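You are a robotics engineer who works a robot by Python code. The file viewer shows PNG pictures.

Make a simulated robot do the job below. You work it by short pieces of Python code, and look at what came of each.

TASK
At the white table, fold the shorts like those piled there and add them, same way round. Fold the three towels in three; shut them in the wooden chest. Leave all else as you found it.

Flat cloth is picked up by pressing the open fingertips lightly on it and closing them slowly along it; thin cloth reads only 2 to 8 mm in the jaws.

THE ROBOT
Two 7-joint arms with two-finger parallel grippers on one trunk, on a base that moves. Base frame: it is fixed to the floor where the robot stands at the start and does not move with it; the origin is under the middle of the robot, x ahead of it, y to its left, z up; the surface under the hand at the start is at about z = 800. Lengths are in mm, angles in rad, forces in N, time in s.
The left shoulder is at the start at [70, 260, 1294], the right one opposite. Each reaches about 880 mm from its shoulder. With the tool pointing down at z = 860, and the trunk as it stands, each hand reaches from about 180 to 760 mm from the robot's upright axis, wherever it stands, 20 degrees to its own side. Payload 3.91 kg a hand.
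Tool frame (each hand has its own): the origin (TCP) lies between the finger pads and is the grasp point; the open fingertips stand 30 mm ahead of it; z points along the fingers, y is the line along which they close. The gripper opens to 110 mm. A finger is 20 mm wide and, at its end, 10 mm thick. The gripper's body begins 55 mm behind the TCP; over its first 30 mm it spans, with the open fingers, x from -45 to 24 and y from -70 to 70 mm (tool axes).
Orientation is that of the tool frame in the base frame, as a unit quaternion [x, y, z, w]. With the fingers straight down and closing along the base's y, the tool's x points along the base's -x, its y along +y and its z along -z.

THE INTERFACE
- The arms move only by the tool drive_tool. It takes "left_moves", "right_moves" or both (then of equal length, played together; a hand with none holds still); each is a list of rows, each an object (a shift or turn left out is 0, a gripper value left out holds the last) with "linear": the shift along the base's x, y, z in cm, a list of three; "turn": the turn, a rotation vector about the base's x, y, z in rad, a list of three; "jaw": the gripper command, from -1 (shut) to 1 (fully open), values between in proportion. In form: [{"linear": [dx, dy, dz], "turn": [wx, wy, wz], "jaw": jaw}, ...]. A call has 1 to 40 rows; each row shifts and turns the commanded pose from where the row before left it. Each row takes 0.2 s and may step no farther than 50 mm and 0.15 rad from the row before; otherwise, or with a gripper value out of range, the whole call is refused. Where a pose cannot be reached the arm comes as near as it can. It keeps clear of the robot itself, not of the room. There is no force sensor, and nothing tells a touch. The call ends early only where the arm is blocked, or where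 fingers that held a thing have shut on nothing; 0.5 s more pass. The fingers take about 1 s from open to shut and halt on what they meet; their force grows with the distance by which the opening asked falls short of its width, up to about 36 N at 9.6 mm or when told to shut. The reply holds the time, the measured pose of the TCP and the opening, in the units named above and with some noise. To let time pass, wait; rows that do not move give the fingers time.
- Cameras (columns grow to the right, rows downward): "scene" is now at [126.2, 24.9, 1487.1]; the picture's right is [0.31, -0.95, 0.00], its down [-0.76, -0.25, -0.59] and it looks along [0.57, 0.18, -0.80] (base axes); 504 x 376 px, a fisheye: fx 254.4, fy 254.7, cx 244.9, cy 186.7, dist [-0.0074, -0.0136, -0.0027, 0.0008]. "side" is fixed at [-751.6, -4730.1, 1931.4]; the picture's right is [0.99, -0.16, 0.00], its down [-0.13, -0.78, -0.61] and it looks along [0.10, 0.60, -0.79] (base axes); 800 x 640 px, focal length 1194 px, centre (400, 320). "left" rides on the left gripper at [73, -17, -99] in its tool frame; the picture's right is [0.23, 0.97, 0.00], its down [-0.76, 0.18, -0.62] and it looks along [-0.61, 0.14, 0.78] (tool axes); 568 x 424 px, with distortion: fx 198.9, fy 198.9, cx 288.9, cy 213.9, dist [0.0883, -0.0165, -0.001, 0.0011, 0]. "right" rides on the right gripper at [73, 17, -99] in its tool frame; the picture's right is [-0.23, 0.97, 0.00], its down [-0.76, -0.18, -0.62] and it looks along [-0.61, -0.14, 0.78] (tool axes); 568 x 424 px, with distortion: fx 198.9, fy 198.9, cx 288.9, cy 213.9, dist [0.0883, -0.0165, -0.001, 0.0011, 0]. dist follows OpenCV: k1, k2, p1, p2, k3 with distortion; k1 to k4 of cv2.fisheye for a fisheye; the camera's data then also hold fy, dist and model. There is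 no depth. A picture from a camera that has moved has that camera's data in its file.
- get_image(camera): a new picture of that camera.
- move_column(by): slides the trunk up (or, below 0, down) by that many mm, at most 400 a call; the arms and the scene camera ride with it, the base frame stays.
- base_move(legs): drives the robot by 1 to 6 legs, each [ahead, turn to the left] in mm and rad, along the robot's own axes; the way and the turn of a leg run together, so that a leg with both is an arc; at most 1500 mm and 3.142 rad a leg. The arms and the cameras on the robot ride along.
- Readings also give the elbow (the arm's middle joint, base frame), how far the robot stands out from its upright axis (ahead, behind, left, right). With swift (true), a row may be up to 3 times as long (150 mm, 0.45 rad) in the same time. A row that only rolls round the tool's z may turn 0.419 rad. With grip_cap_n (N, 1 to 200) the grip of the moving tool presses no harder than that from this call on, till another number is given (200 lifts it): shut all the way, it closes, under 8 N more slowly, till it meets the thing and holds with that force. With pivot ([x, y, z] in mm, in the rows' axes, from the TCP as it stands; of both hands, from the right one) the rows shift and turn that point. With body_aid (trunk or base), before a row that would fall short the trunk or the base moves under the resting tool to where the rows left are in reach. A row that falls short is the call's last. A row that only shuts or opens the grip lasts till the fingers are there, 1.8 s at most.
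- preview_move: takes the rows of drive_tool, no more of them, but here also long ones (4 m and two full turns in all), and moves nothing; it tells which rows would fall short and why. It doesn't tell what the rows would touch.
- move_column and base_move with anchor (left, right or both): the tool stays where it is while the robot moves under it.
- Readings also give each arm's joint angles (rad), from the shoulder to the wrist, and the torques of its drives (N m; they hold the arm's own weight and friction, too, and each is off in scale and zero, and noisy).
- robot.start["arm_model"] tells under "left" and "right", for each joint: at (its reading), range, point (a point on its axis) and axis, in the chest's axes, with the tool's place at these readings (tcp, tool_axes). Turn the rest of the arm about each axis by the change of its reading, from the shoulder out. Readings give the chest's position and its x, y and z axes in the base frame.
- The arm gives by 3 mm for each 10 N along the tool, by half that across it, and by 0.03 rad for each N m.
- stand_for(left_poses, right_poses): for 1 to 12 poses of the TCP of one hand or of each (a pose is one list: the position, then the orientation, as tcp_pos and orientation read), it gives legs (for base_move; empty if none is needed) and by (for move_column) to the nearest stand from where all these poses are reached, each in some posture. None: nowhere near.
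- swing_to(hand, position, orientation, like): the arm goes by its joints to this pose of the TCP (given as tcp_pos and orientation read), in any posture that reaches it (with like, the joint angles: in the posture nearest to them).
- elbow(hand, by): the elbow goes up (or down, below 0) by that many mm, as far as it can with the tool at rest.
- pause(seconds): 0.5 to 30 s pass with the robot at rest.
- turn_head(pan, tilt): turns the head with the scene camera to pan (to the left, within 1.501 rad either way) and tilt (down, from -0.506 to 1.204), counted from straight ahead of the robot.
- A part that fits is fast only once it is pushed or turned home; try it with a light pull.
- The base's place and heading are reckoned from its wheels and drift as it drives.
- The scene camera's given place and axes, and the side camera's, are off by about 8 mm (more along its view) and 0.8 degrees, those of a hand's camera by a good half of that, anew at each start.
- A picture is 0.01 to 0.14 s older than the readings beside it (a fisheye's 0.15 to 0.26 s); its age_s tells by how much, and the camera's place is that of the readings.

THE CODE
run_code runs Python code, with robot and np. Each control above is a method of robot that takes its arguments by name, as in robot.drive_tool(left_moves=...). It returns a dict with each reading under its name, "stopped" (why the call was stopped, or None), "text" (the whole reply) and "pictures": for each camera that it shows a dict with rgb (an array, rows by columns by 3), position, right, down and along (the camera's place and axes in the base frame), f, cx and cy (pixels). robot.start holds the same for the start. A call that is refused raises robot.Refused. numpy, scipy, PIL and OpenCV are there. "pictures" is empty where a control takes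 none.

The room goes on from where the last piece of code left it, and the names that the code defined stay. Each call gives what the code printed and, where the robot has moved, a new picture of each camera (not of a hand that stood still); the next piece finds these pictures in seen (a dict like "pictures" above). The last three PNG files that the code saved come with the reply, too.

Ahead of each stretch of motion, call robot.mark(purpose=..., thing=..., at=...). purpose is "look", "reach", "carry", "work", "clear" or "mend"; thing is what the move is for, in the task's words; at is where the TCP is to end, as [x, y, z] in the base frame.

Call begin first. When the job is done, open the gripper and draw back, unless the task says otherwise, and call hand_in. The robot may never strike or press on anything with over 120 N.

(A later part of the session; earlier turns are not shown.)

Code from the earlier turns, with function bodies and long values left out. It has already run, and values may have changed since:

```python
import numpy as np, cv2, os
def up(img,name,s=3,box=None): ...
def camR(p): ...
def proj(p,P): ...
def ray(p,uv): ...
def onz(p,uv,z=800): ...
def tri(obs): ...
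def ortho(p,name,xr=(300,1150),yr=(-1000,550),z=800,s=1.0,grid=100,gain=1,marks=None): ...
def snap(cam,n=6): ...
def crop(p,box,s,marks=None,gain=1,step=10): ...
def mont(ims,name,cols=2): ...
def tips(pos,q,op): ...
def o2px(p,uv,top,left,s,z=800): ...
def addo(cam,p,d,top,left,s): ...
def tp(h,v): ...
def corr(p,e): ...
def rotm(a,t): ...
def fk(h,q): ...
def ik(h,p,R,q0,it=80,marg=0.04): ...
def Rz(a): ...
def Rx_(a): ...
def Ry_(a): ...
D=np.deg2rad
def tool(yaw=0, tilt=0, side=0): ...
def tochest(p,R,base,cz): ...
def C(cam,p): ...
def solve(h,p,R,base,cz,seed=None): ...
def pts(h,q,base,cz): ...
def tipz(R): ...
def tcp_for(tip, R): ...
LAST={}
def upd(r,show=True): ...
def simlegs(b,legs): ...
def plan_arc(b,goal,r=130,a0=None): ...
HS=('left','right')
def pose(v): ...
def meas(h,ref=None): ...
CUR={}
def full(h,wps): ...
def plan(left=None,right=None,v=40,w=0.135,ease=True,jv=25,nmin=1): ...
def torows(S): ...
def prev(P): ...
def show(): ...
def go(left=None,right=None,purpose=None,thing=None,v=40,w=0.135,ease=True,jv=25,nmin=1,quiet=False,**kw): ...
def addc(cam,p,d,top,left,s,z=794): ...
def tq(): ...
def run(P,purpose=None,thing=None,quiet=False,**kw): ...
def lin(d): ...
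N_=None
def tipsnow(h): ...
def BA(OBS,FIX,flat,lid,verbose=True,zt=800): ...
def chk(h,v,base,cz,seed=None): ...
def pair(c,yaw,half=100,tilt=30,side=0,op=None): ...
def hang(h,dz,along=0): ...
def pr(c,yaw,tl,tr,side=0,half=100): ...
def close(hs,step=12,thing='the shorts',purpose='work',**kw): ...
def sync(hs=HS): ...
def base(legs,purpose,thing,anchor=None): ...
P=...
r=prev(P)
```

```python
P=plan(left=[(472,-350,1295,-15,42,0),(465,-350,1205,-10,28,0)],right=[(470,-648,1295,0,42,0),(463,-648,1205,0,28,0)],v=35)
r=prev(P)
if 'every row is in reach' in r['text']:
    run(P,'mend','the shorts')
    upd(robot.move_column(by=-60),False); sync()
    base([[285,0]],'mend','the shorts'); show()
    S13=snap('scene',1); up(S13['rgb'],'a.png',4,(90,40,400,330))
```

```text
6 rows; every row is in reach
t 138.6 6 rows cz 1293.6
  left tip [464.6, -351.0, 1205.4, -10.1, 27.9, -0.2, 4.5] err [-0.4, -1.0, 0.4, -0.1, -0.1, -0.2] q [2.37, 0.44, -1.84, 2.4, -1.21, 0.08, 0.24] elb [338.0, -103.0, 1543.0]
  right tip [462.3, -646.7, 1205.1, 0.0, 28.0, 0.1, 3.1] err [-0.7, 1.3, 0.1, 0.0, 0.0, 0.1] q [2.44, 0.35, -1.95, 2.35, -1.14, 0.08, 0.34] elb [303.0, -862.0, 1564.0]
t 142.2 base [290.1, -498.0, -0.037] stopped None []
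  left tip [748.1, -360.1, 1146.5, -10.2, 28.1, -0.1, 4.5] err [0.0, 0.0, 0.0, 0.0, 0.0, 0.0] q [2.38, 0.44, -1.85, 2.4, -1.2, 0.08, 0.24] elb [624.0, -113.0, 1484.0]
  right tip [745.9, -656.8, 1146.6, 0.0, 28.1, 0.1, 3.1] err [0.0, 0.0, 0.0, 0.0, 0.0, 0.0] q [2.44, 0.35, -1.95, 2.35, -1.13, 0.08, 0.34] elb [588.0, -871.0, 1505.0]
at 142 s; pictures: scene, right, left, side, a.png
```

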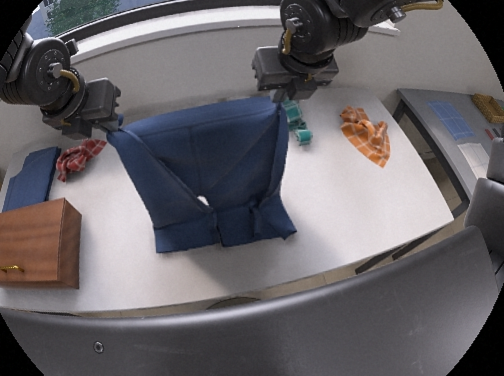

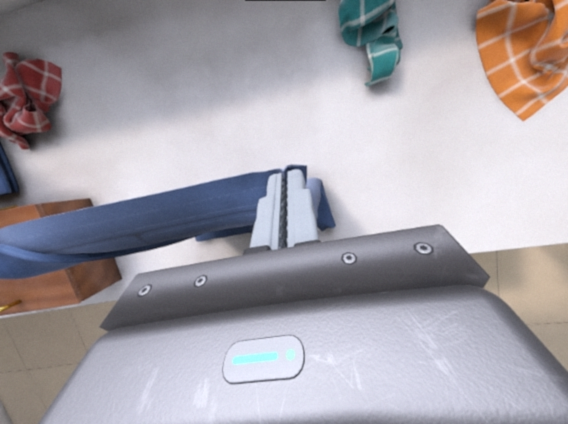

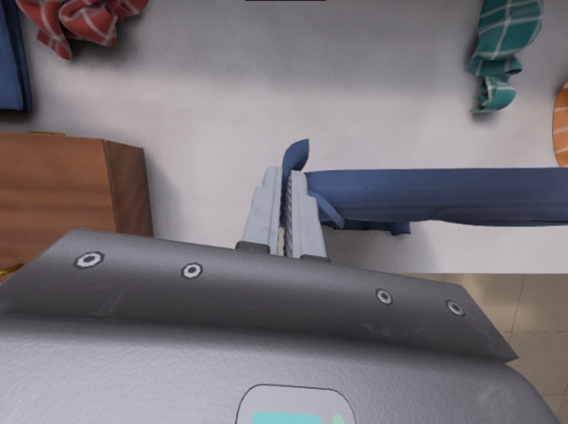

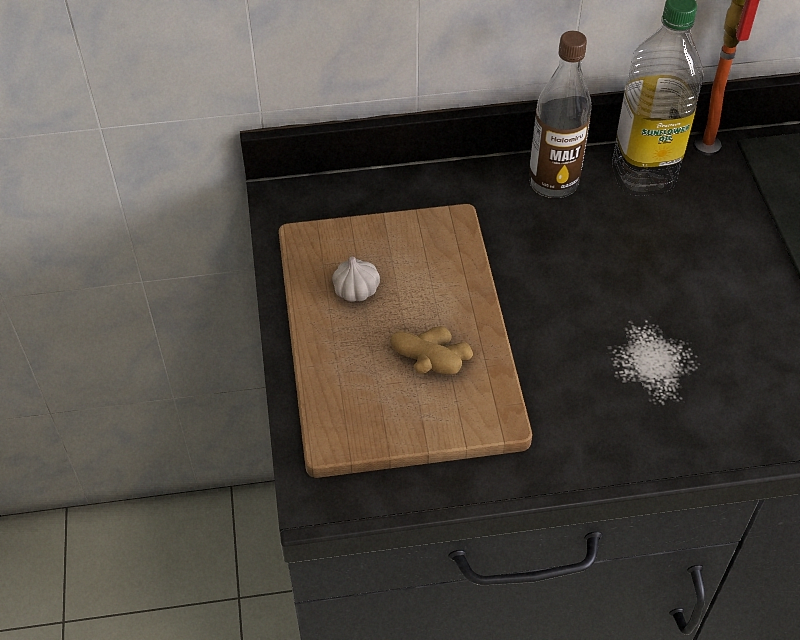

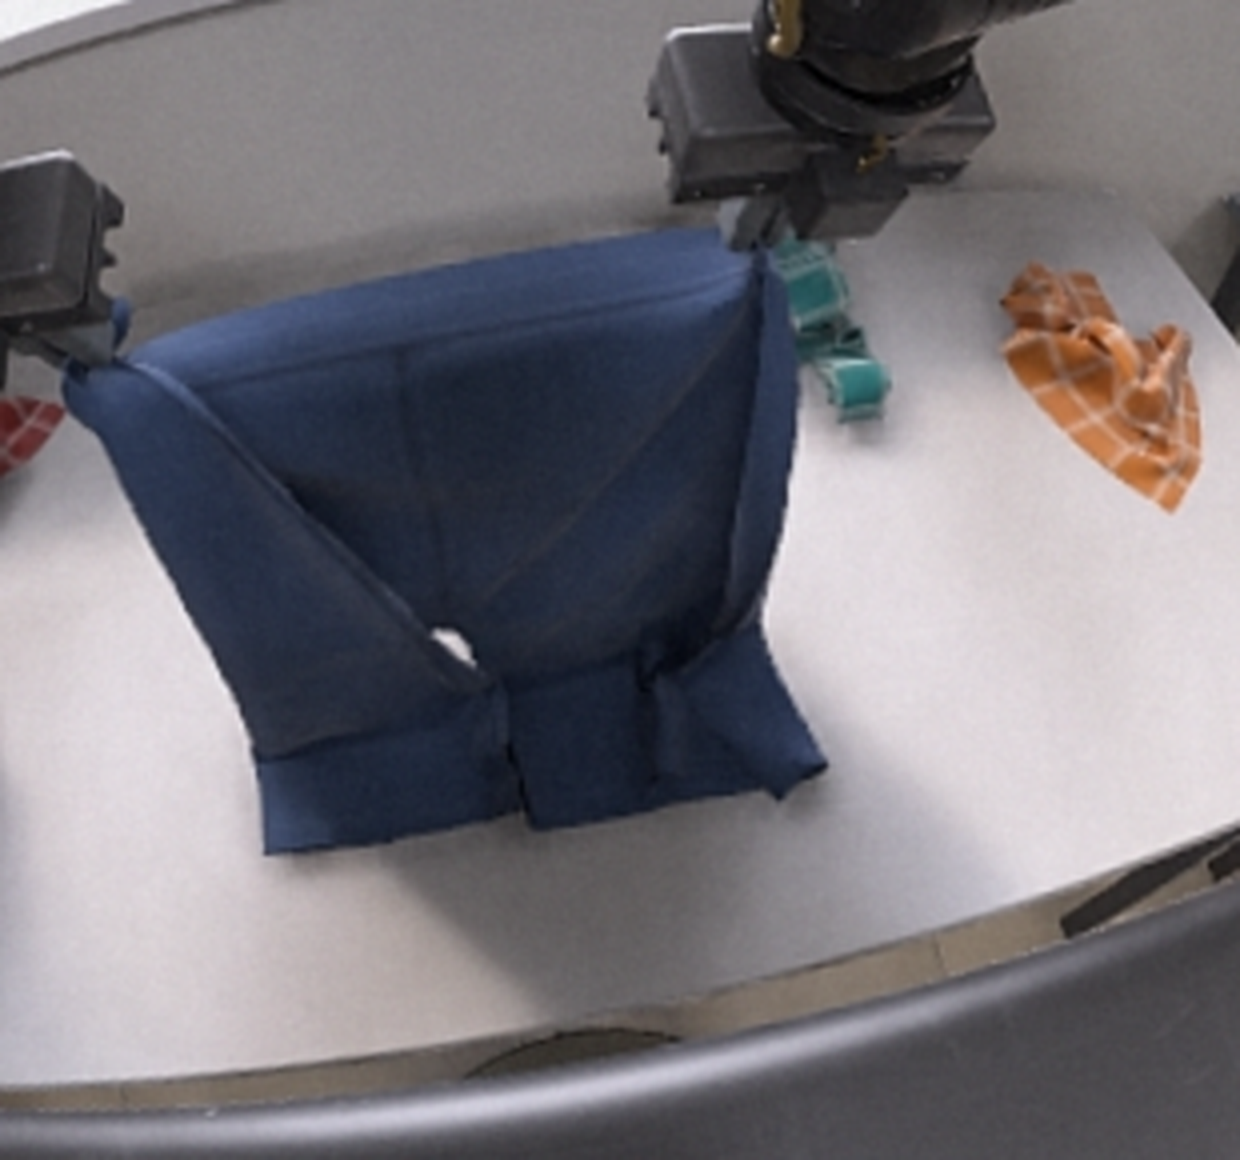

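```python
P=plan(left=[(900,-360,990,-12,38,0),(1072,-365,845,-15,45,0)],right=[(900,-658,985,0,36,0),(1078,-660,815,0,42,0)],v=32)
r=prev(P)
if 'every row is in reach' in r['text']:
    run(P,'mend','the shorts')
    S13=snap('scene',3); ortho(C('scene',S13),'a.png',xr=(500,1200),yr=(-950,-150),z=804,s=1.8,grid=50,gain=1.4)
```

```text
17 rows; every row is in reach
t 148.8 17 rows cz 1233.5
  left tip [1073.7, -365.8, 845.1, -15.1, 44.7, 0.0, 4.5] err [1.7, -0.8, 0.1, -0.1, -0.3, 0.0] q [1.48, 0.3, -2.12, 1.14, -0.38, -0.34, -0.96] elb [736.0, -165.0, 1183.0]
  right tip [1080.1, -660.0, 816.9, 0.0, 41.8, 0.1, 3.1] err [2.1, -0.0, 1.9, 0.0, -0.2, 0.1] q [1.41, 0.09, -2.13, 0.84, -0.52, -0.3, -0.76] elb [719.0, -781.0, 1157.0]
at 149 s; pictures: scene, right, left, side, a.png
```

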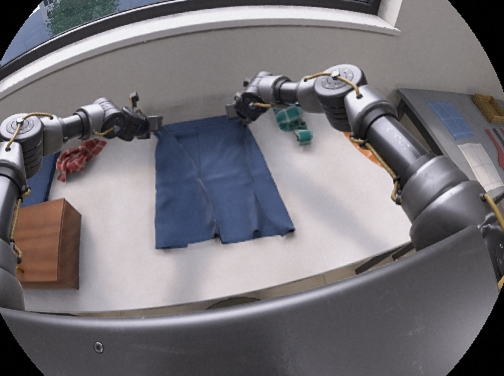

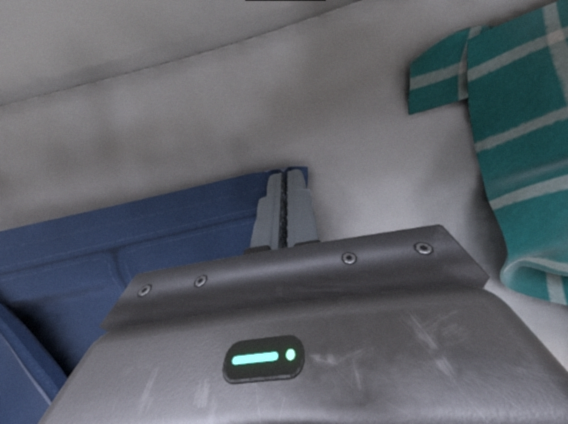

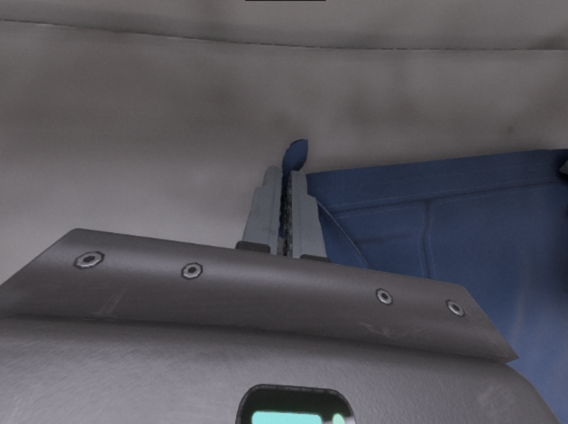

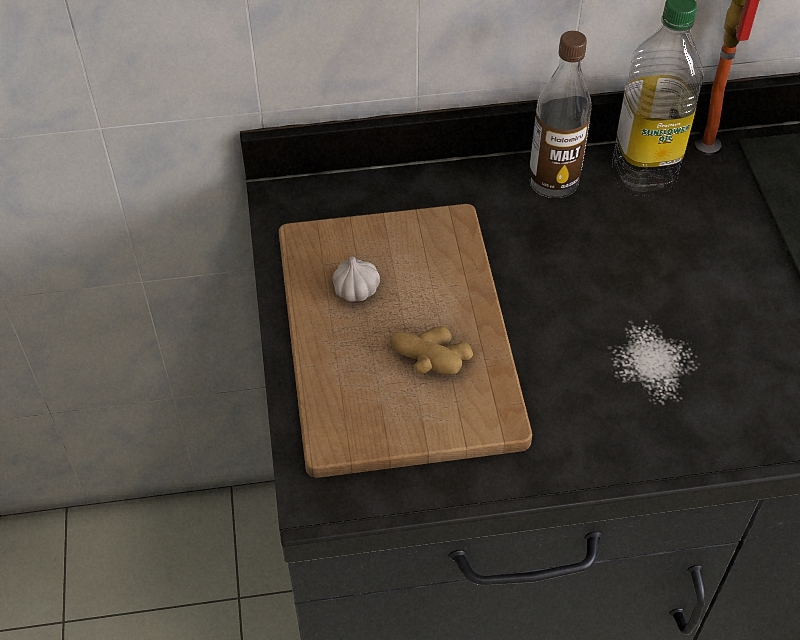

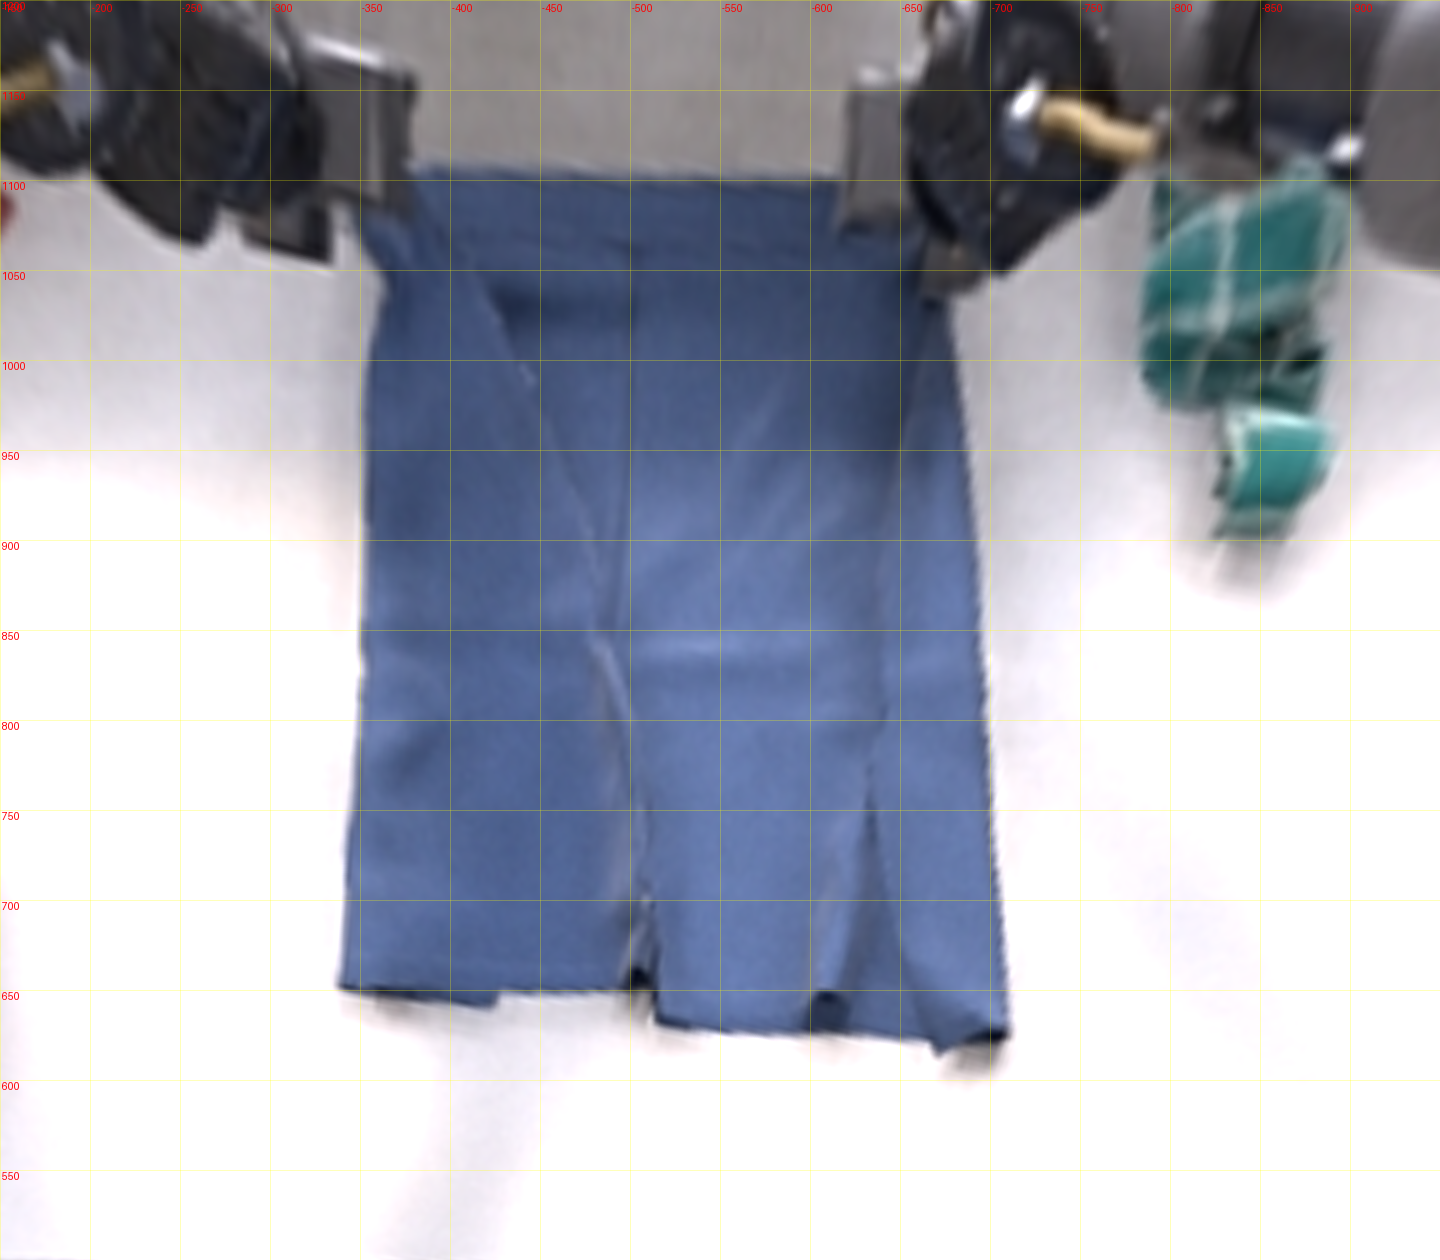

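```python
go(right=[(1078,-661,813,N_,N_,N_,30)],purpose='mend',thing='the shorts',jv=14,quiet=True)
P=plan(right=[(1050,-665,860,0,38,0,36),(800,-680,920,-10,15,0,40),(650,-680,880,-20,5,0,40)],v=45)
r=prev(P)
if 'every row is in reach' in r['text']:
    run(P,'mend','the shorts')
    R13=snap('right',3); S13=snap('scene',3)
    ortho(C('right',R13),'a.png',xr=(560,760),yr=(-780,-440),z=806,s=4.2,grid=25,gain=1.6)
    ortho(C('scene',S13),'b.png',xr=(500,1200),yr=(-950,-150),z=804,s=1.6,grid=50,gain=1.4)
```

```text
12 rows; every row is in reach
t 158.3 12 rows cz 1235.0
  left tip [1074.3, -365.2, 844.3, -15.1, 44.6, 0.1, 4.5] err [2.3, -0.2, -0.7, -0.1, -0.4, 0.1] q [1.48, 0.3, -2.14, 1.14, -0.38, -0.34, -0.94] elb [737.0, -167.0, 1186.0]
  right tip [653.1, -680.7, 878.6, -19.9, 5.0, -0.0, 39.9] err [3.1, -0.7, -1.4, 0.1, 0.0, -0.0] q [1.69, 0.34, -2.03, 2.36, -1.25, -0.28, 0.7] elb [709.0, -872.0, 1264.0]
at 158 s; pictures: scene, right, side, a.png, b.png
```

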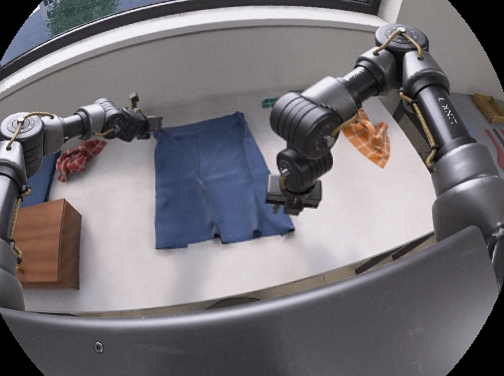

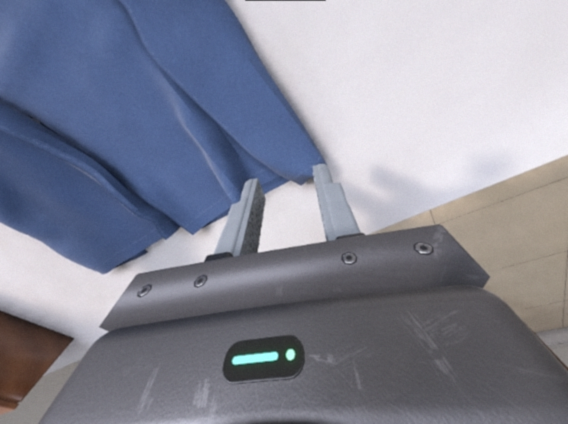

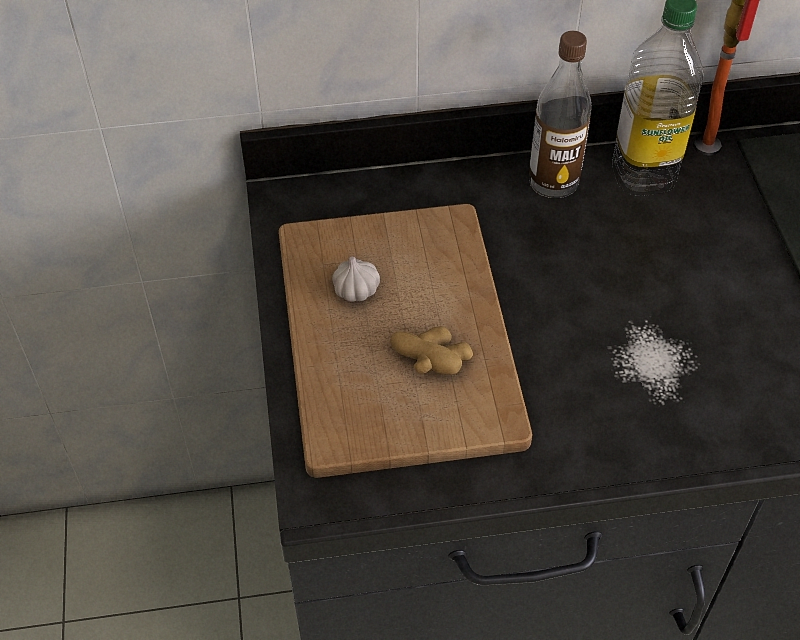

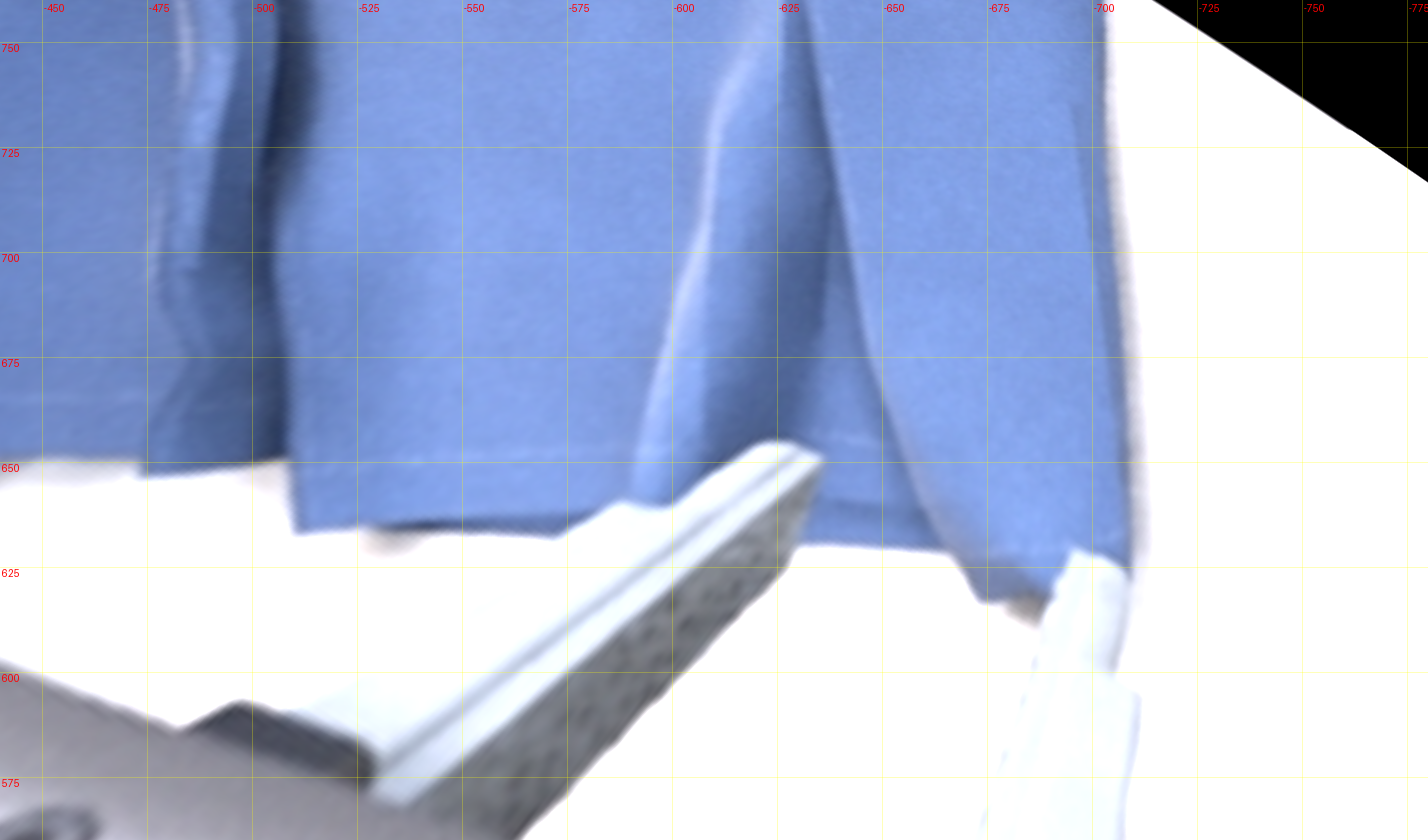

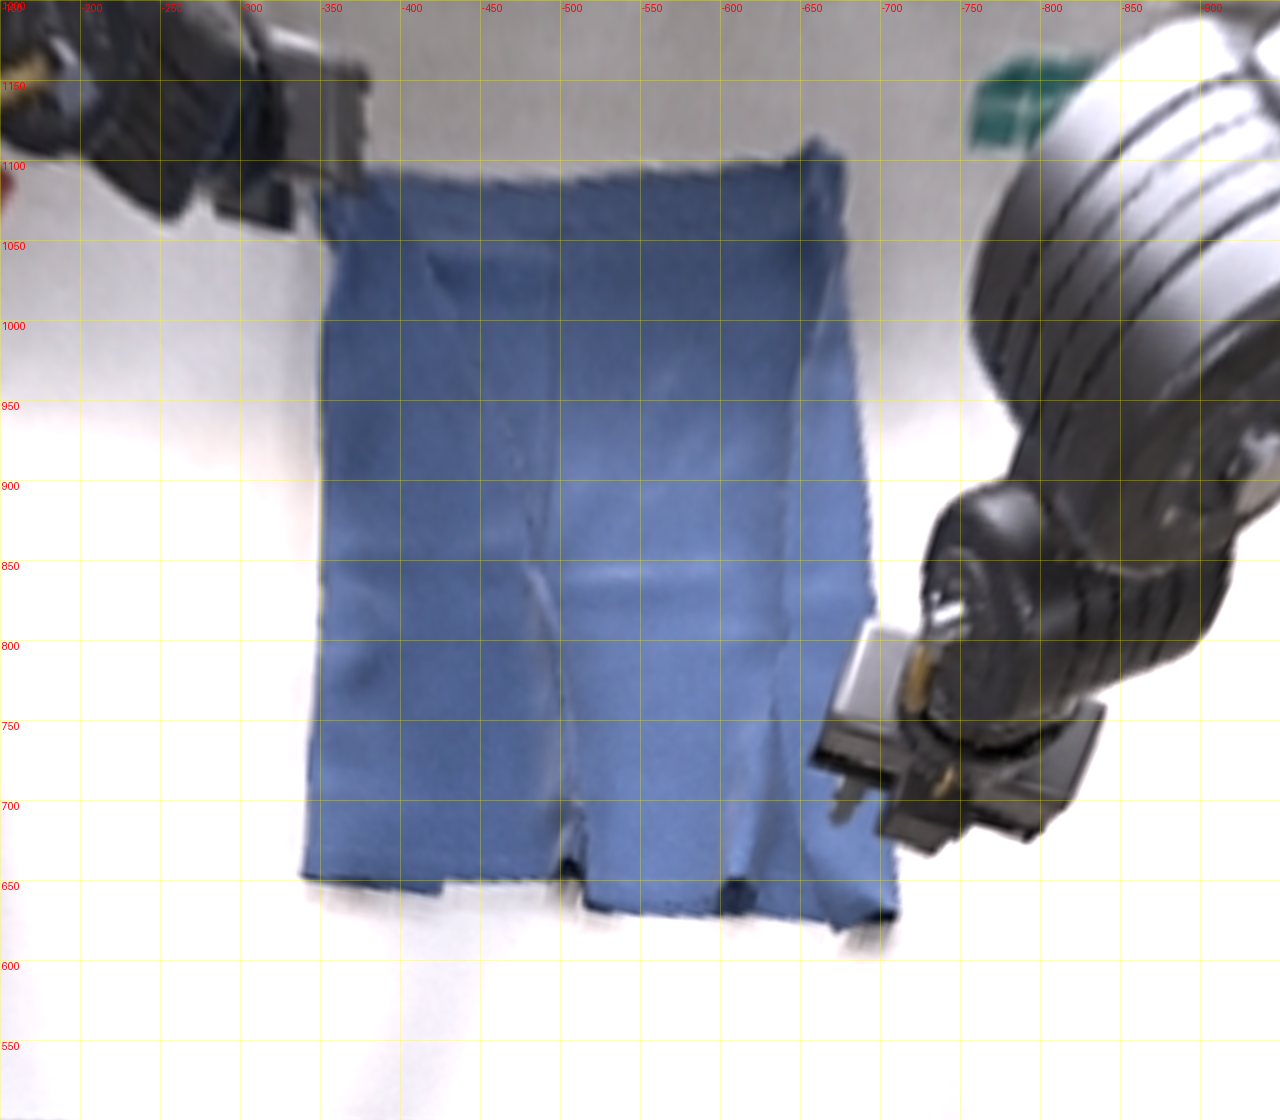

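```python
sync()
go(right=[(650,-681,830,0,3,0,72),(648,-681,803.8,0,0,0,72)],v=22,purpose='mend',thing='the shorts')
run(lin(dict(right=[(648,-681-3.0*i,803.8,N_,N_,N_,max(0,72-9*i)) for i in range(1,9)]+[(648,-705,803.8,N_,N_,N_,0)])),'mend','the shorts')
R13=snap('right',2)
if LAST['right_opening']>1.5:
    go(left=[(1050,-364,843,-15,44,0),(1002,-362,842,-15,42,0)],right=[(620,-740,822,0,0,0),(583,-765,820,0,0,0)],v=18,purpose='mend',thing='the shorts')
S13=snap('scene',3); R14=snap('right',2)
mont([crop(R13,(170,60,400,270),3.5,gain=1.3,step=0),crop(R14,(170,60,400,270),3.5,gain=1.3,step=0)],'a.png')
ortho(C('scene',S13),'b.png',xr=(500,1200),yr=(-950,-150),z=804,s=1.6,grid=50,gain=1.4)
```

```text
t 159.7 6 rows cz 1235.0
  left tip [1074.4, -365.3, 844.7, -15.1, 44.7, 0.1, 4.5] err [0.0, -0.1, 0.3, 0.0, 0.1, 0.0] q [1.48, 0.3, -2.14, 1.14, -0.38, -0.34, -0.94] elb [737.0, -167.0, 1186.0]
  right tip [647.9, -680.8, 803.9, 0.1, -0.2, 0.2, 72.1] err [-0.1, 0.2, 0.1, 0.1, -0.2, 0.2] q [1.49, 0.39, -2.06, 2.17, -1.17, -0.34, 0.12] elb [701.0, -891.0, 1192.0]
t 161.9 9 rows cz 1233.2
  left tip [1074.2, -365.1, 844.8, -15.1, 44.7, 0.1, 4.5] err [-0.2, 0.1, 0.4, 0.0, 0.1, 0.0] q [1.48, 0.3, -2.14, 1.14, -0.38, -0.34, -0.94] elb [737.0, -166.0, 1185.0]
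  right tip [647.7, -704.4, 805.1, -0.0, -0.2, 0.3, 4.9] err [-0.3, 0.6, 1.3, -0.0, -0.2, 0.3] q [1.51, 0.46, -2.08, 2.2, -1.15, -0.34, 0.06] elb [691.0, -916.0, 1197.0]
t 163.7 7 rows cz 1233.2
  left tip [1002.1, -362.2, 841.8, -15.2, 42.4, -0.0, 4.5] err [0.1, -0.2, -0.2, -0.2, 0.4, -0.0] q [1.52, 0.4, -2.13, 1.48, -0.45, -0.53, -0.86] elb [728.0, -127.0, 1198.0]
  right tip [582.6, -764.6, 820.5, -0.0, -0.2, 0.3, 4.9] err [-0.4, 0.4, 0.5, -0.0, -0.2, 0.3] q [1.51, 0.64, -2.13, 2.45, -1.19, -0.48, 0.13] elb [658.0, -974.0, 1198.0]
at 164 s; pictures: scene, right, left, side, a.png, b.png
```

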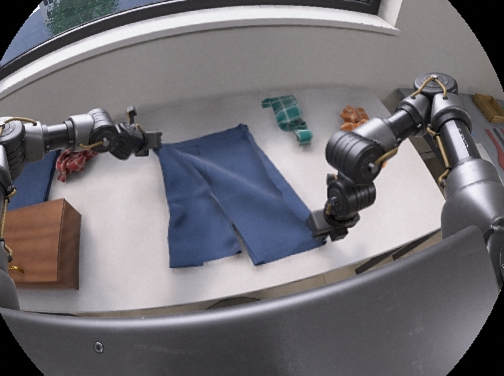

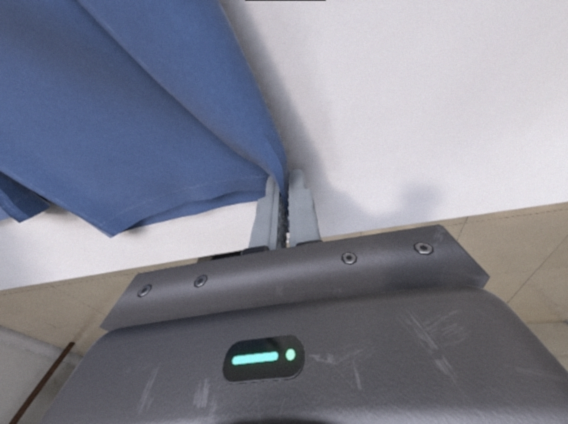

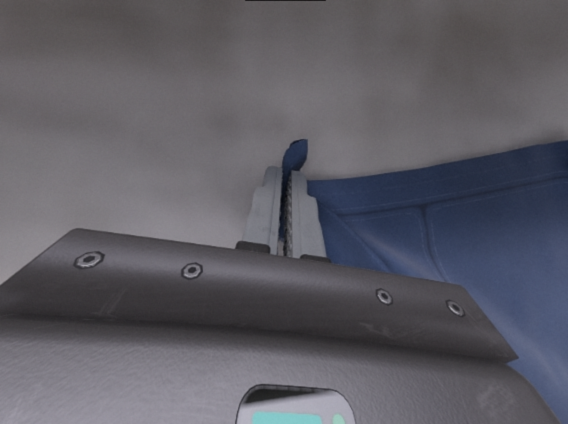

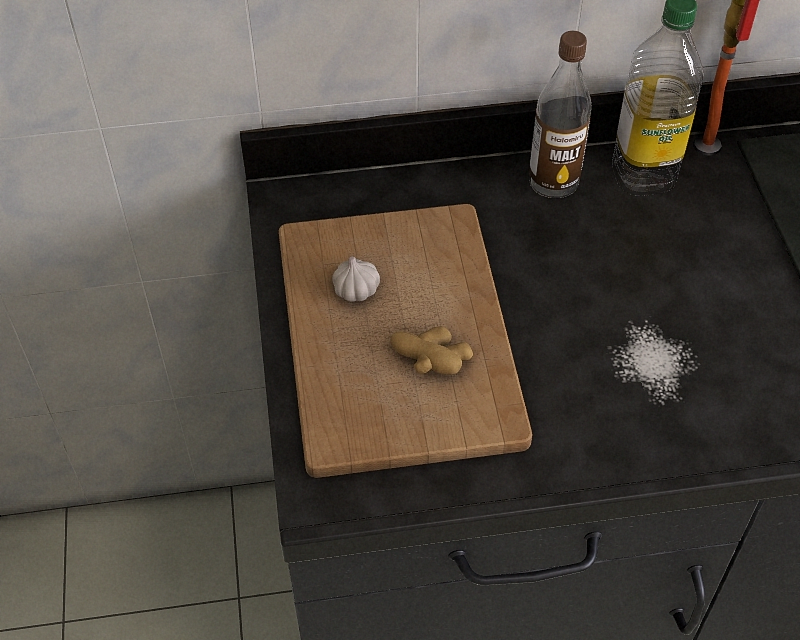

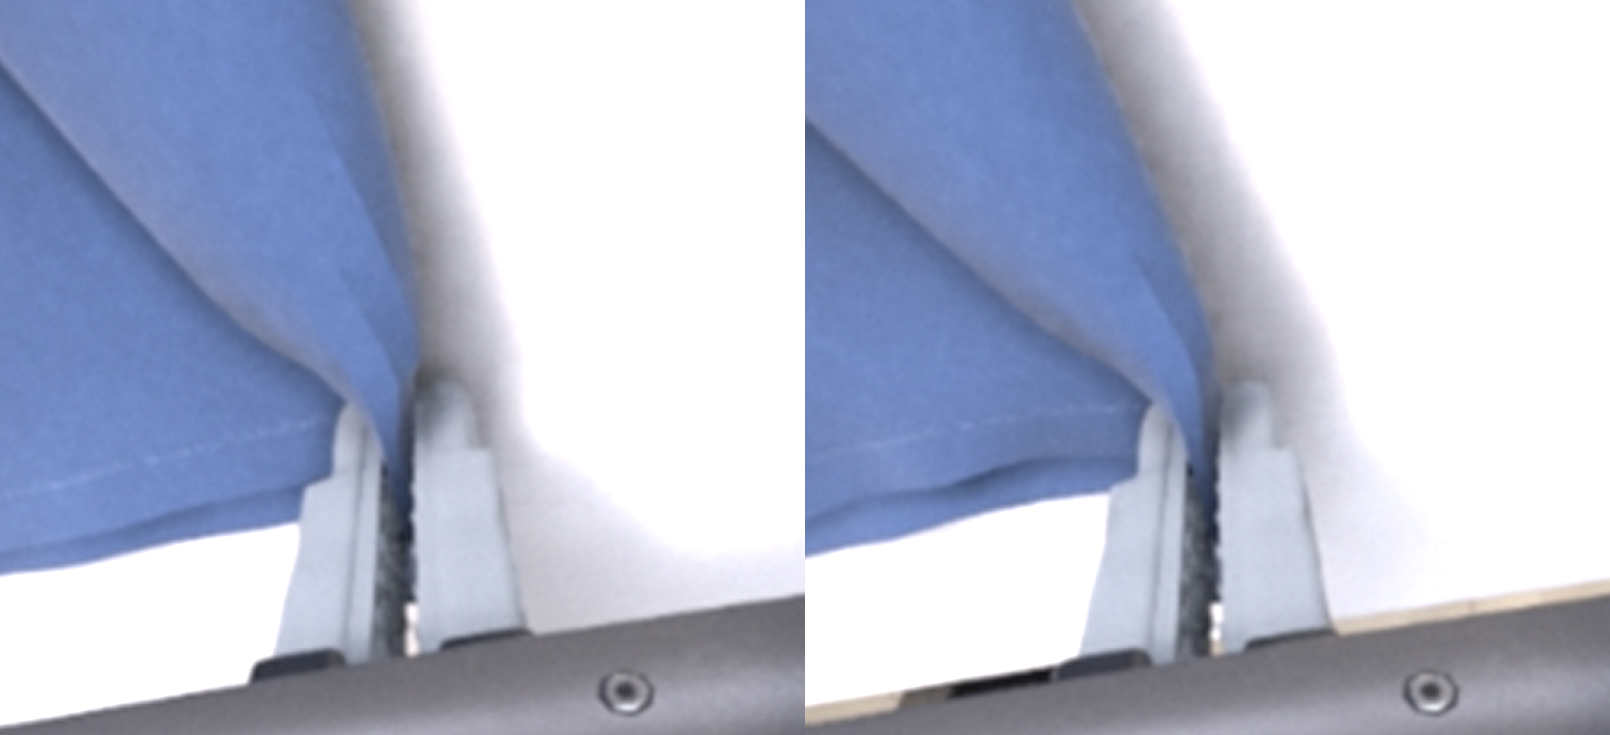

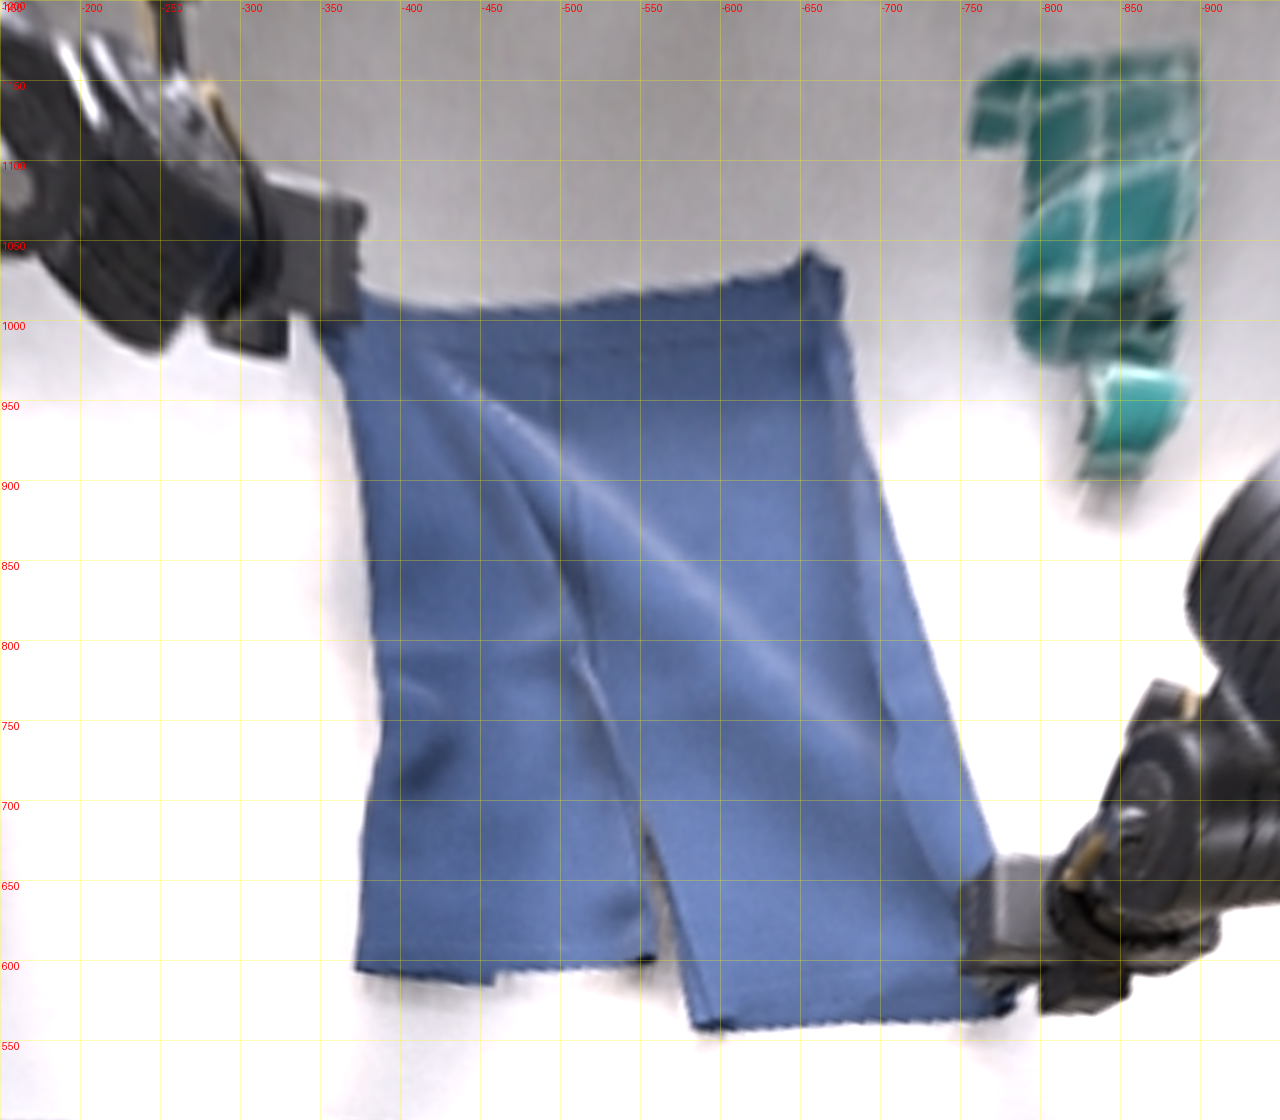

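```python
go(right=[(588,-752,812,0,0,0,0),(586,-762,812,0,0,0,40),(590,-775,850,0,0,0,46),(680,-760,915,-20,8,0,30)],v=25,jv=14,purpose='mend',thing='the shorts')
S13=snap('scene',3); R14=snap('right',3)
ortho(C('right',R14),'a.png',xr=(520,1060),yr=(-900,-340),z=804,s=2.2,grid=50,gain=1.4)
ortho(C('scene',S13),'b.png',xr=(500,1200),yr=(-950,-150),z=804,s=1.6,grid=50,gain=1.4)
```

```text
t 166.7 12 rows cz 1233.4
  left tip [1001.7, -361.7, 841.6, -15.1, 42.3, 0.1, 4.5] err [-0.3, 0.3, -0.4, -0.1, 0.3, 0.1] q [1.53, 0.4, -2.15, 1.48, -0.45, -0.52, -0.84] elb [729.0, -129.0, 1202.0]
  right tip [679.6, -759.3, 915.3, -19.9, 7.8, 0.2, 29.7] err [-0.4, 0.7, 0.3, 0.1, -0.2, 0.2] q [1.9, 0.56, -2.18, 2.39, -1.13, -0.23, 0.47] elb [663.0, -950.0, 1323.0]
at 167 s; pictures: scene, right, side, a.png, b.png
```

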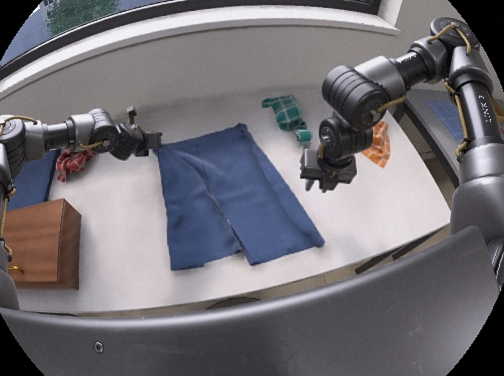

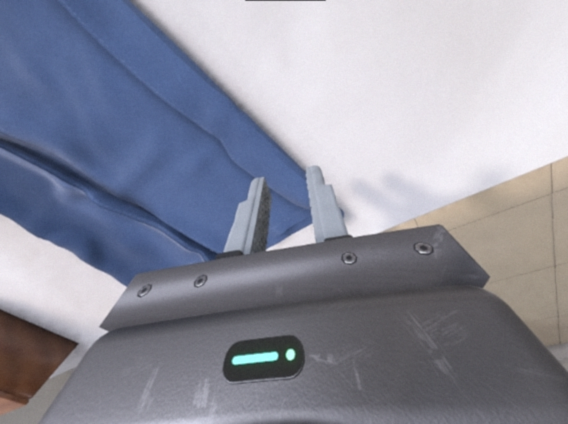

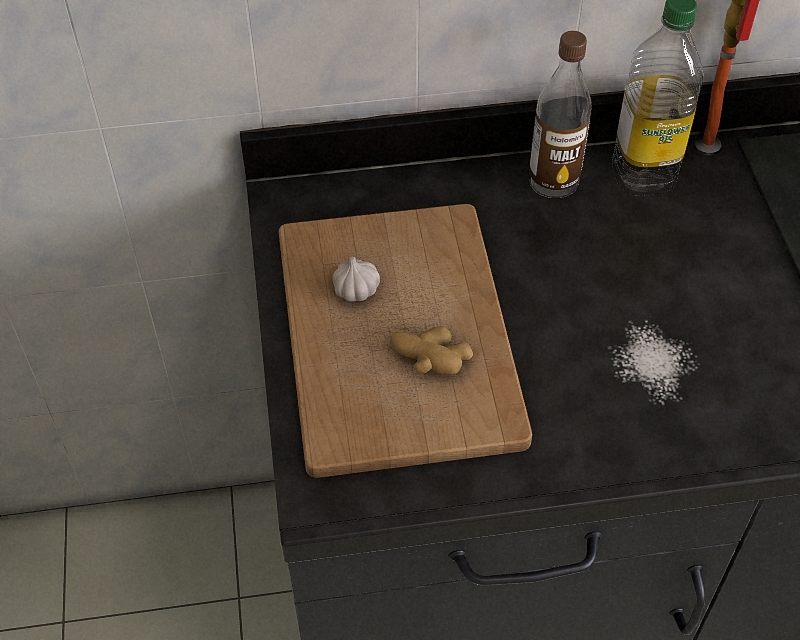

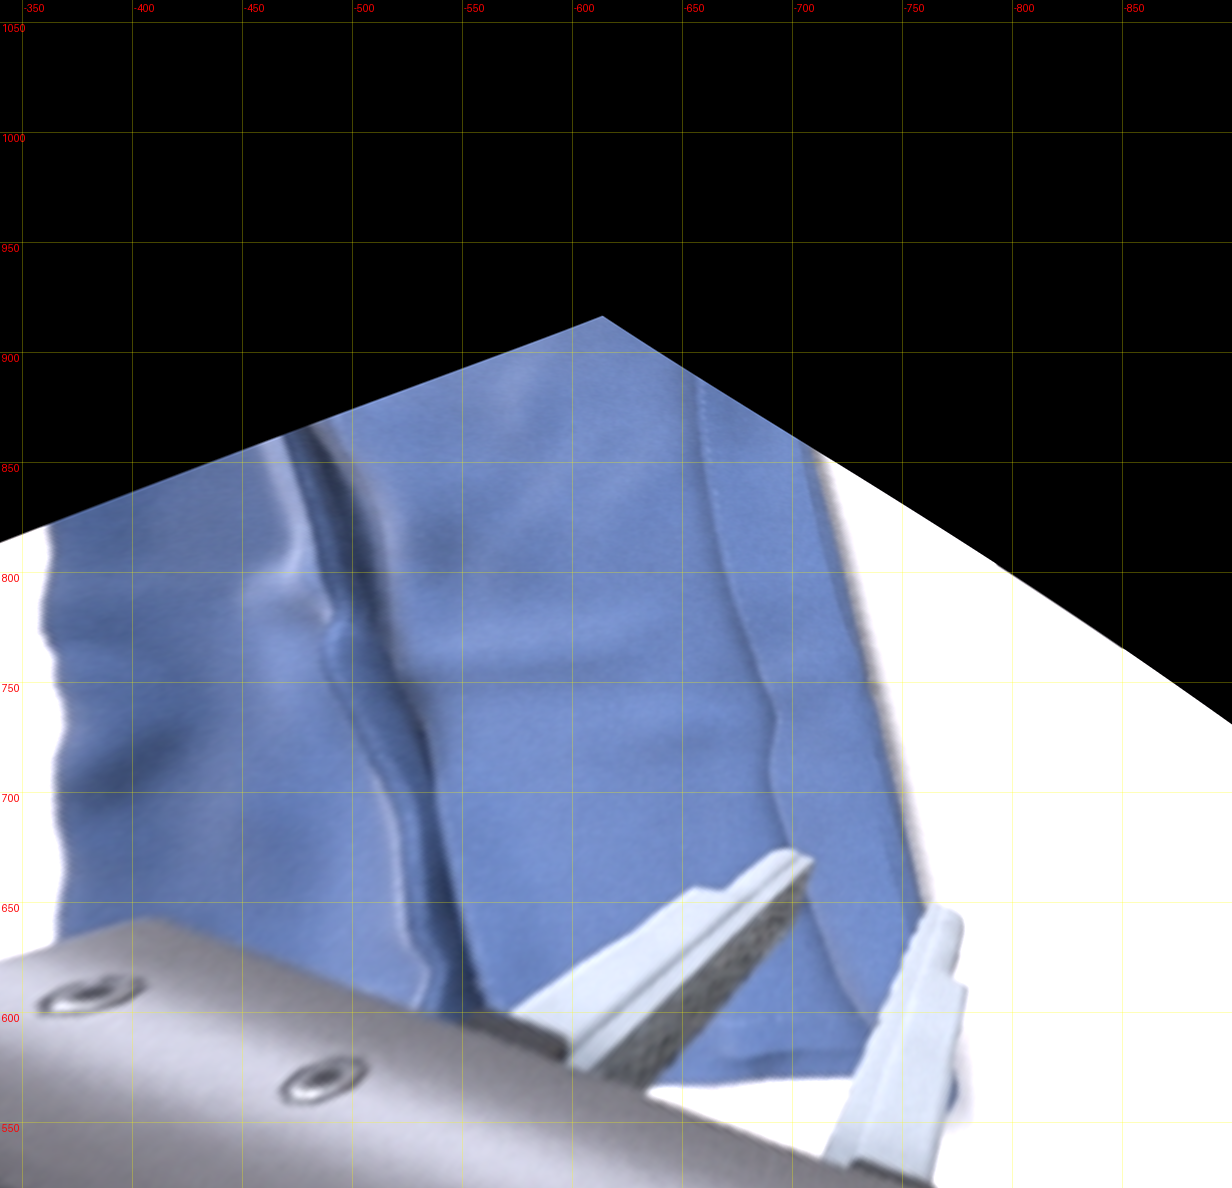

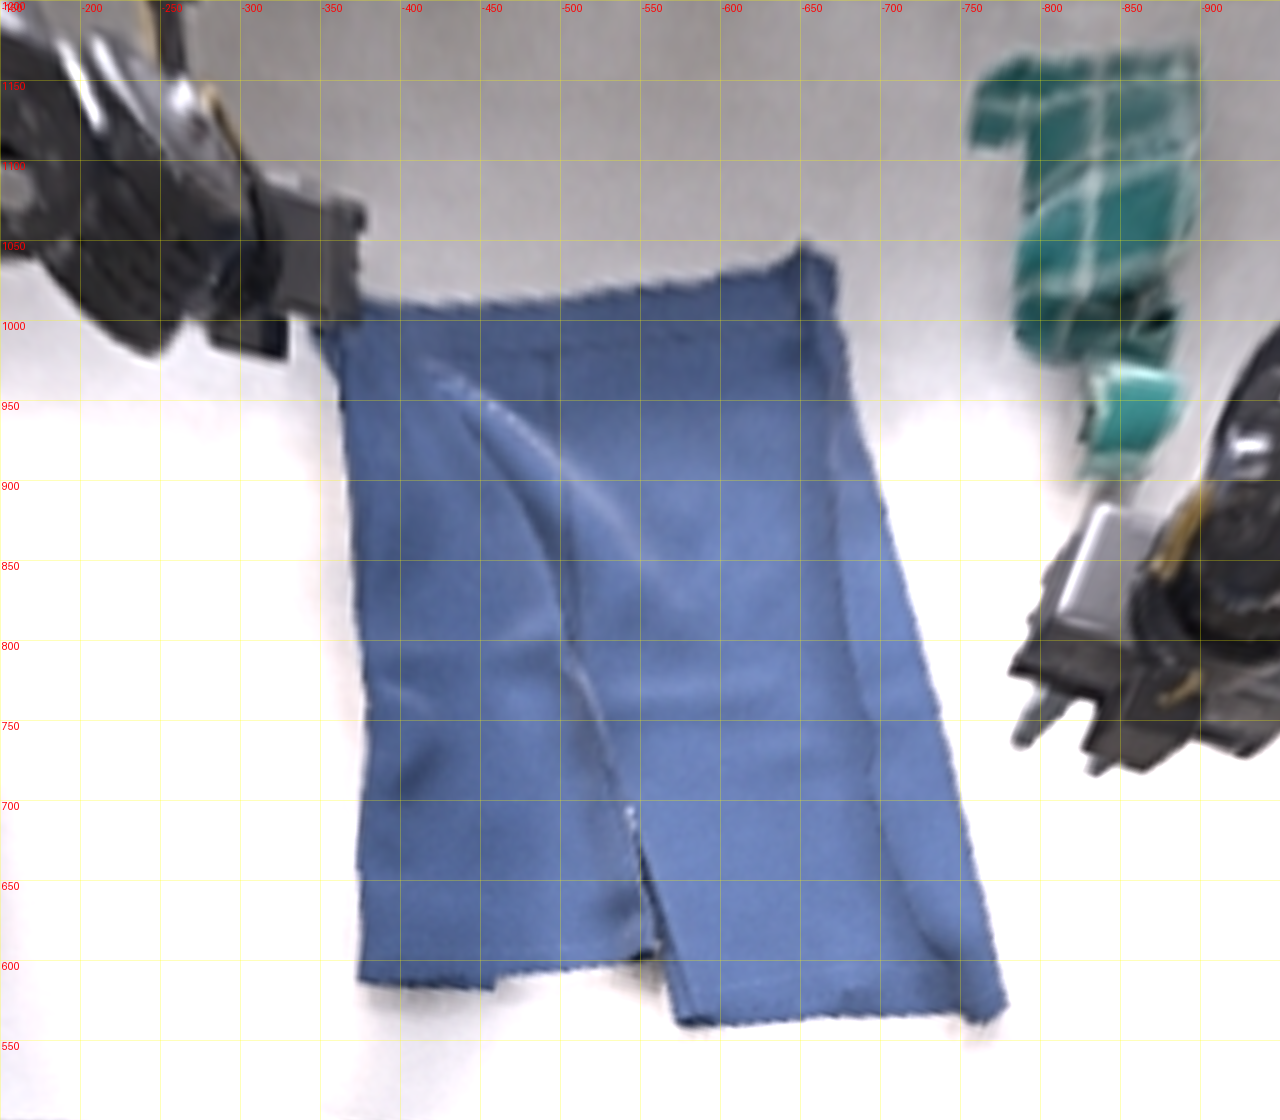

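```python
def spread(h,c0,az,z=800.3,op0=0,op1=110,n=8,extra=30,zx=805,lean=1.2):
    # one finger stays pressed at c0, the other opens toward azimuth az
    nv=np.array([np.cos(D(az)),np.sin(D(az))]); W=[]
    for i in range(1,n+1):
        o=op0+(op1-op0)*i/n; p=np.array(c0)+nv*(o-op0)/2
        W.append((p[0],p[1],z+np.sin(D(lean))*o/2,N_,N_,N_,o))
    W.append((p[0],p[1],zx+1,N_,N_,N_,op1))
    for k in(1,2): W.append((p[0]+nv[0]*extra*k/2,p[1]+nv[1]*extra*k/2,zx+1,N_,N_,N_,op1))
    return lin({h:W})
go(right=[(690,-685,845,10,0,-1.2,0),(690,-676,812,13.5,0,-1.2,0),(690,-676,800.3,13.5,0,-1.2,0)],v=25,purpose='mend',thing='the shorts')
run(spread('right',(690,-676),-76.5,extra=40),'mend','the shorts')
R14=snap('right',3); S13=snap('scene',3)
ortho(C('scene',S13),'b.png',xr=(500,1200),yr=(-950,-150),z=804,s=1.6,grid=50,gain=1.4)
```

```text
t 168.7 8 rows cz 1235.1
  left tip [1000.9, -361.6, 842.1, -15.2, 42.3, 0.1, 4.5] err [-1.1, 0.4, 0.1, -0.2, 0.3, 0.1] q [1.53, 0.4, -2.15, 1.47, -0.44, -0.52, -0.85] elb [729.0, -129.0, 1202.0]
  right tip [689.6, -675.6, 802.5, 13.2, -0.4, -1.2, 0.0] err [-0.4, 0.4, 2.2, -0.3, -0.4, -0.0] q [1.6, 0.31, -2.2, 2.03, -1.01, -0.22, -0.19] elb [713.0, -862.0, 1229.0]
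t 171.4 11 rows cz 1234.4
  left tip [1001.7, -361.5, 841.7, -15.1, 42.3, 0.1, 4.5] err [-0.3, 0.5, -0.3, -0.1, 0.3, 0.1] q [1.53, 0.4, -2.15, 1.48, -0.44, -0.52, -0.85] elb [729.0, -129.0, 1202.0]
  right tip [711.6, -768.3, 806.1, 13.4, -0.1, -1.3, 109.5] err [-0.6, 0.1, 0.1, -0.1, -0.1, -0.1] q [1.6, 0.58, -2.16, 2.0, -1.04, -0.22, -0.49] elb [671.0, -957.0, 1226.0]
at 171 s; pictures: scene, right, side, b.png
```

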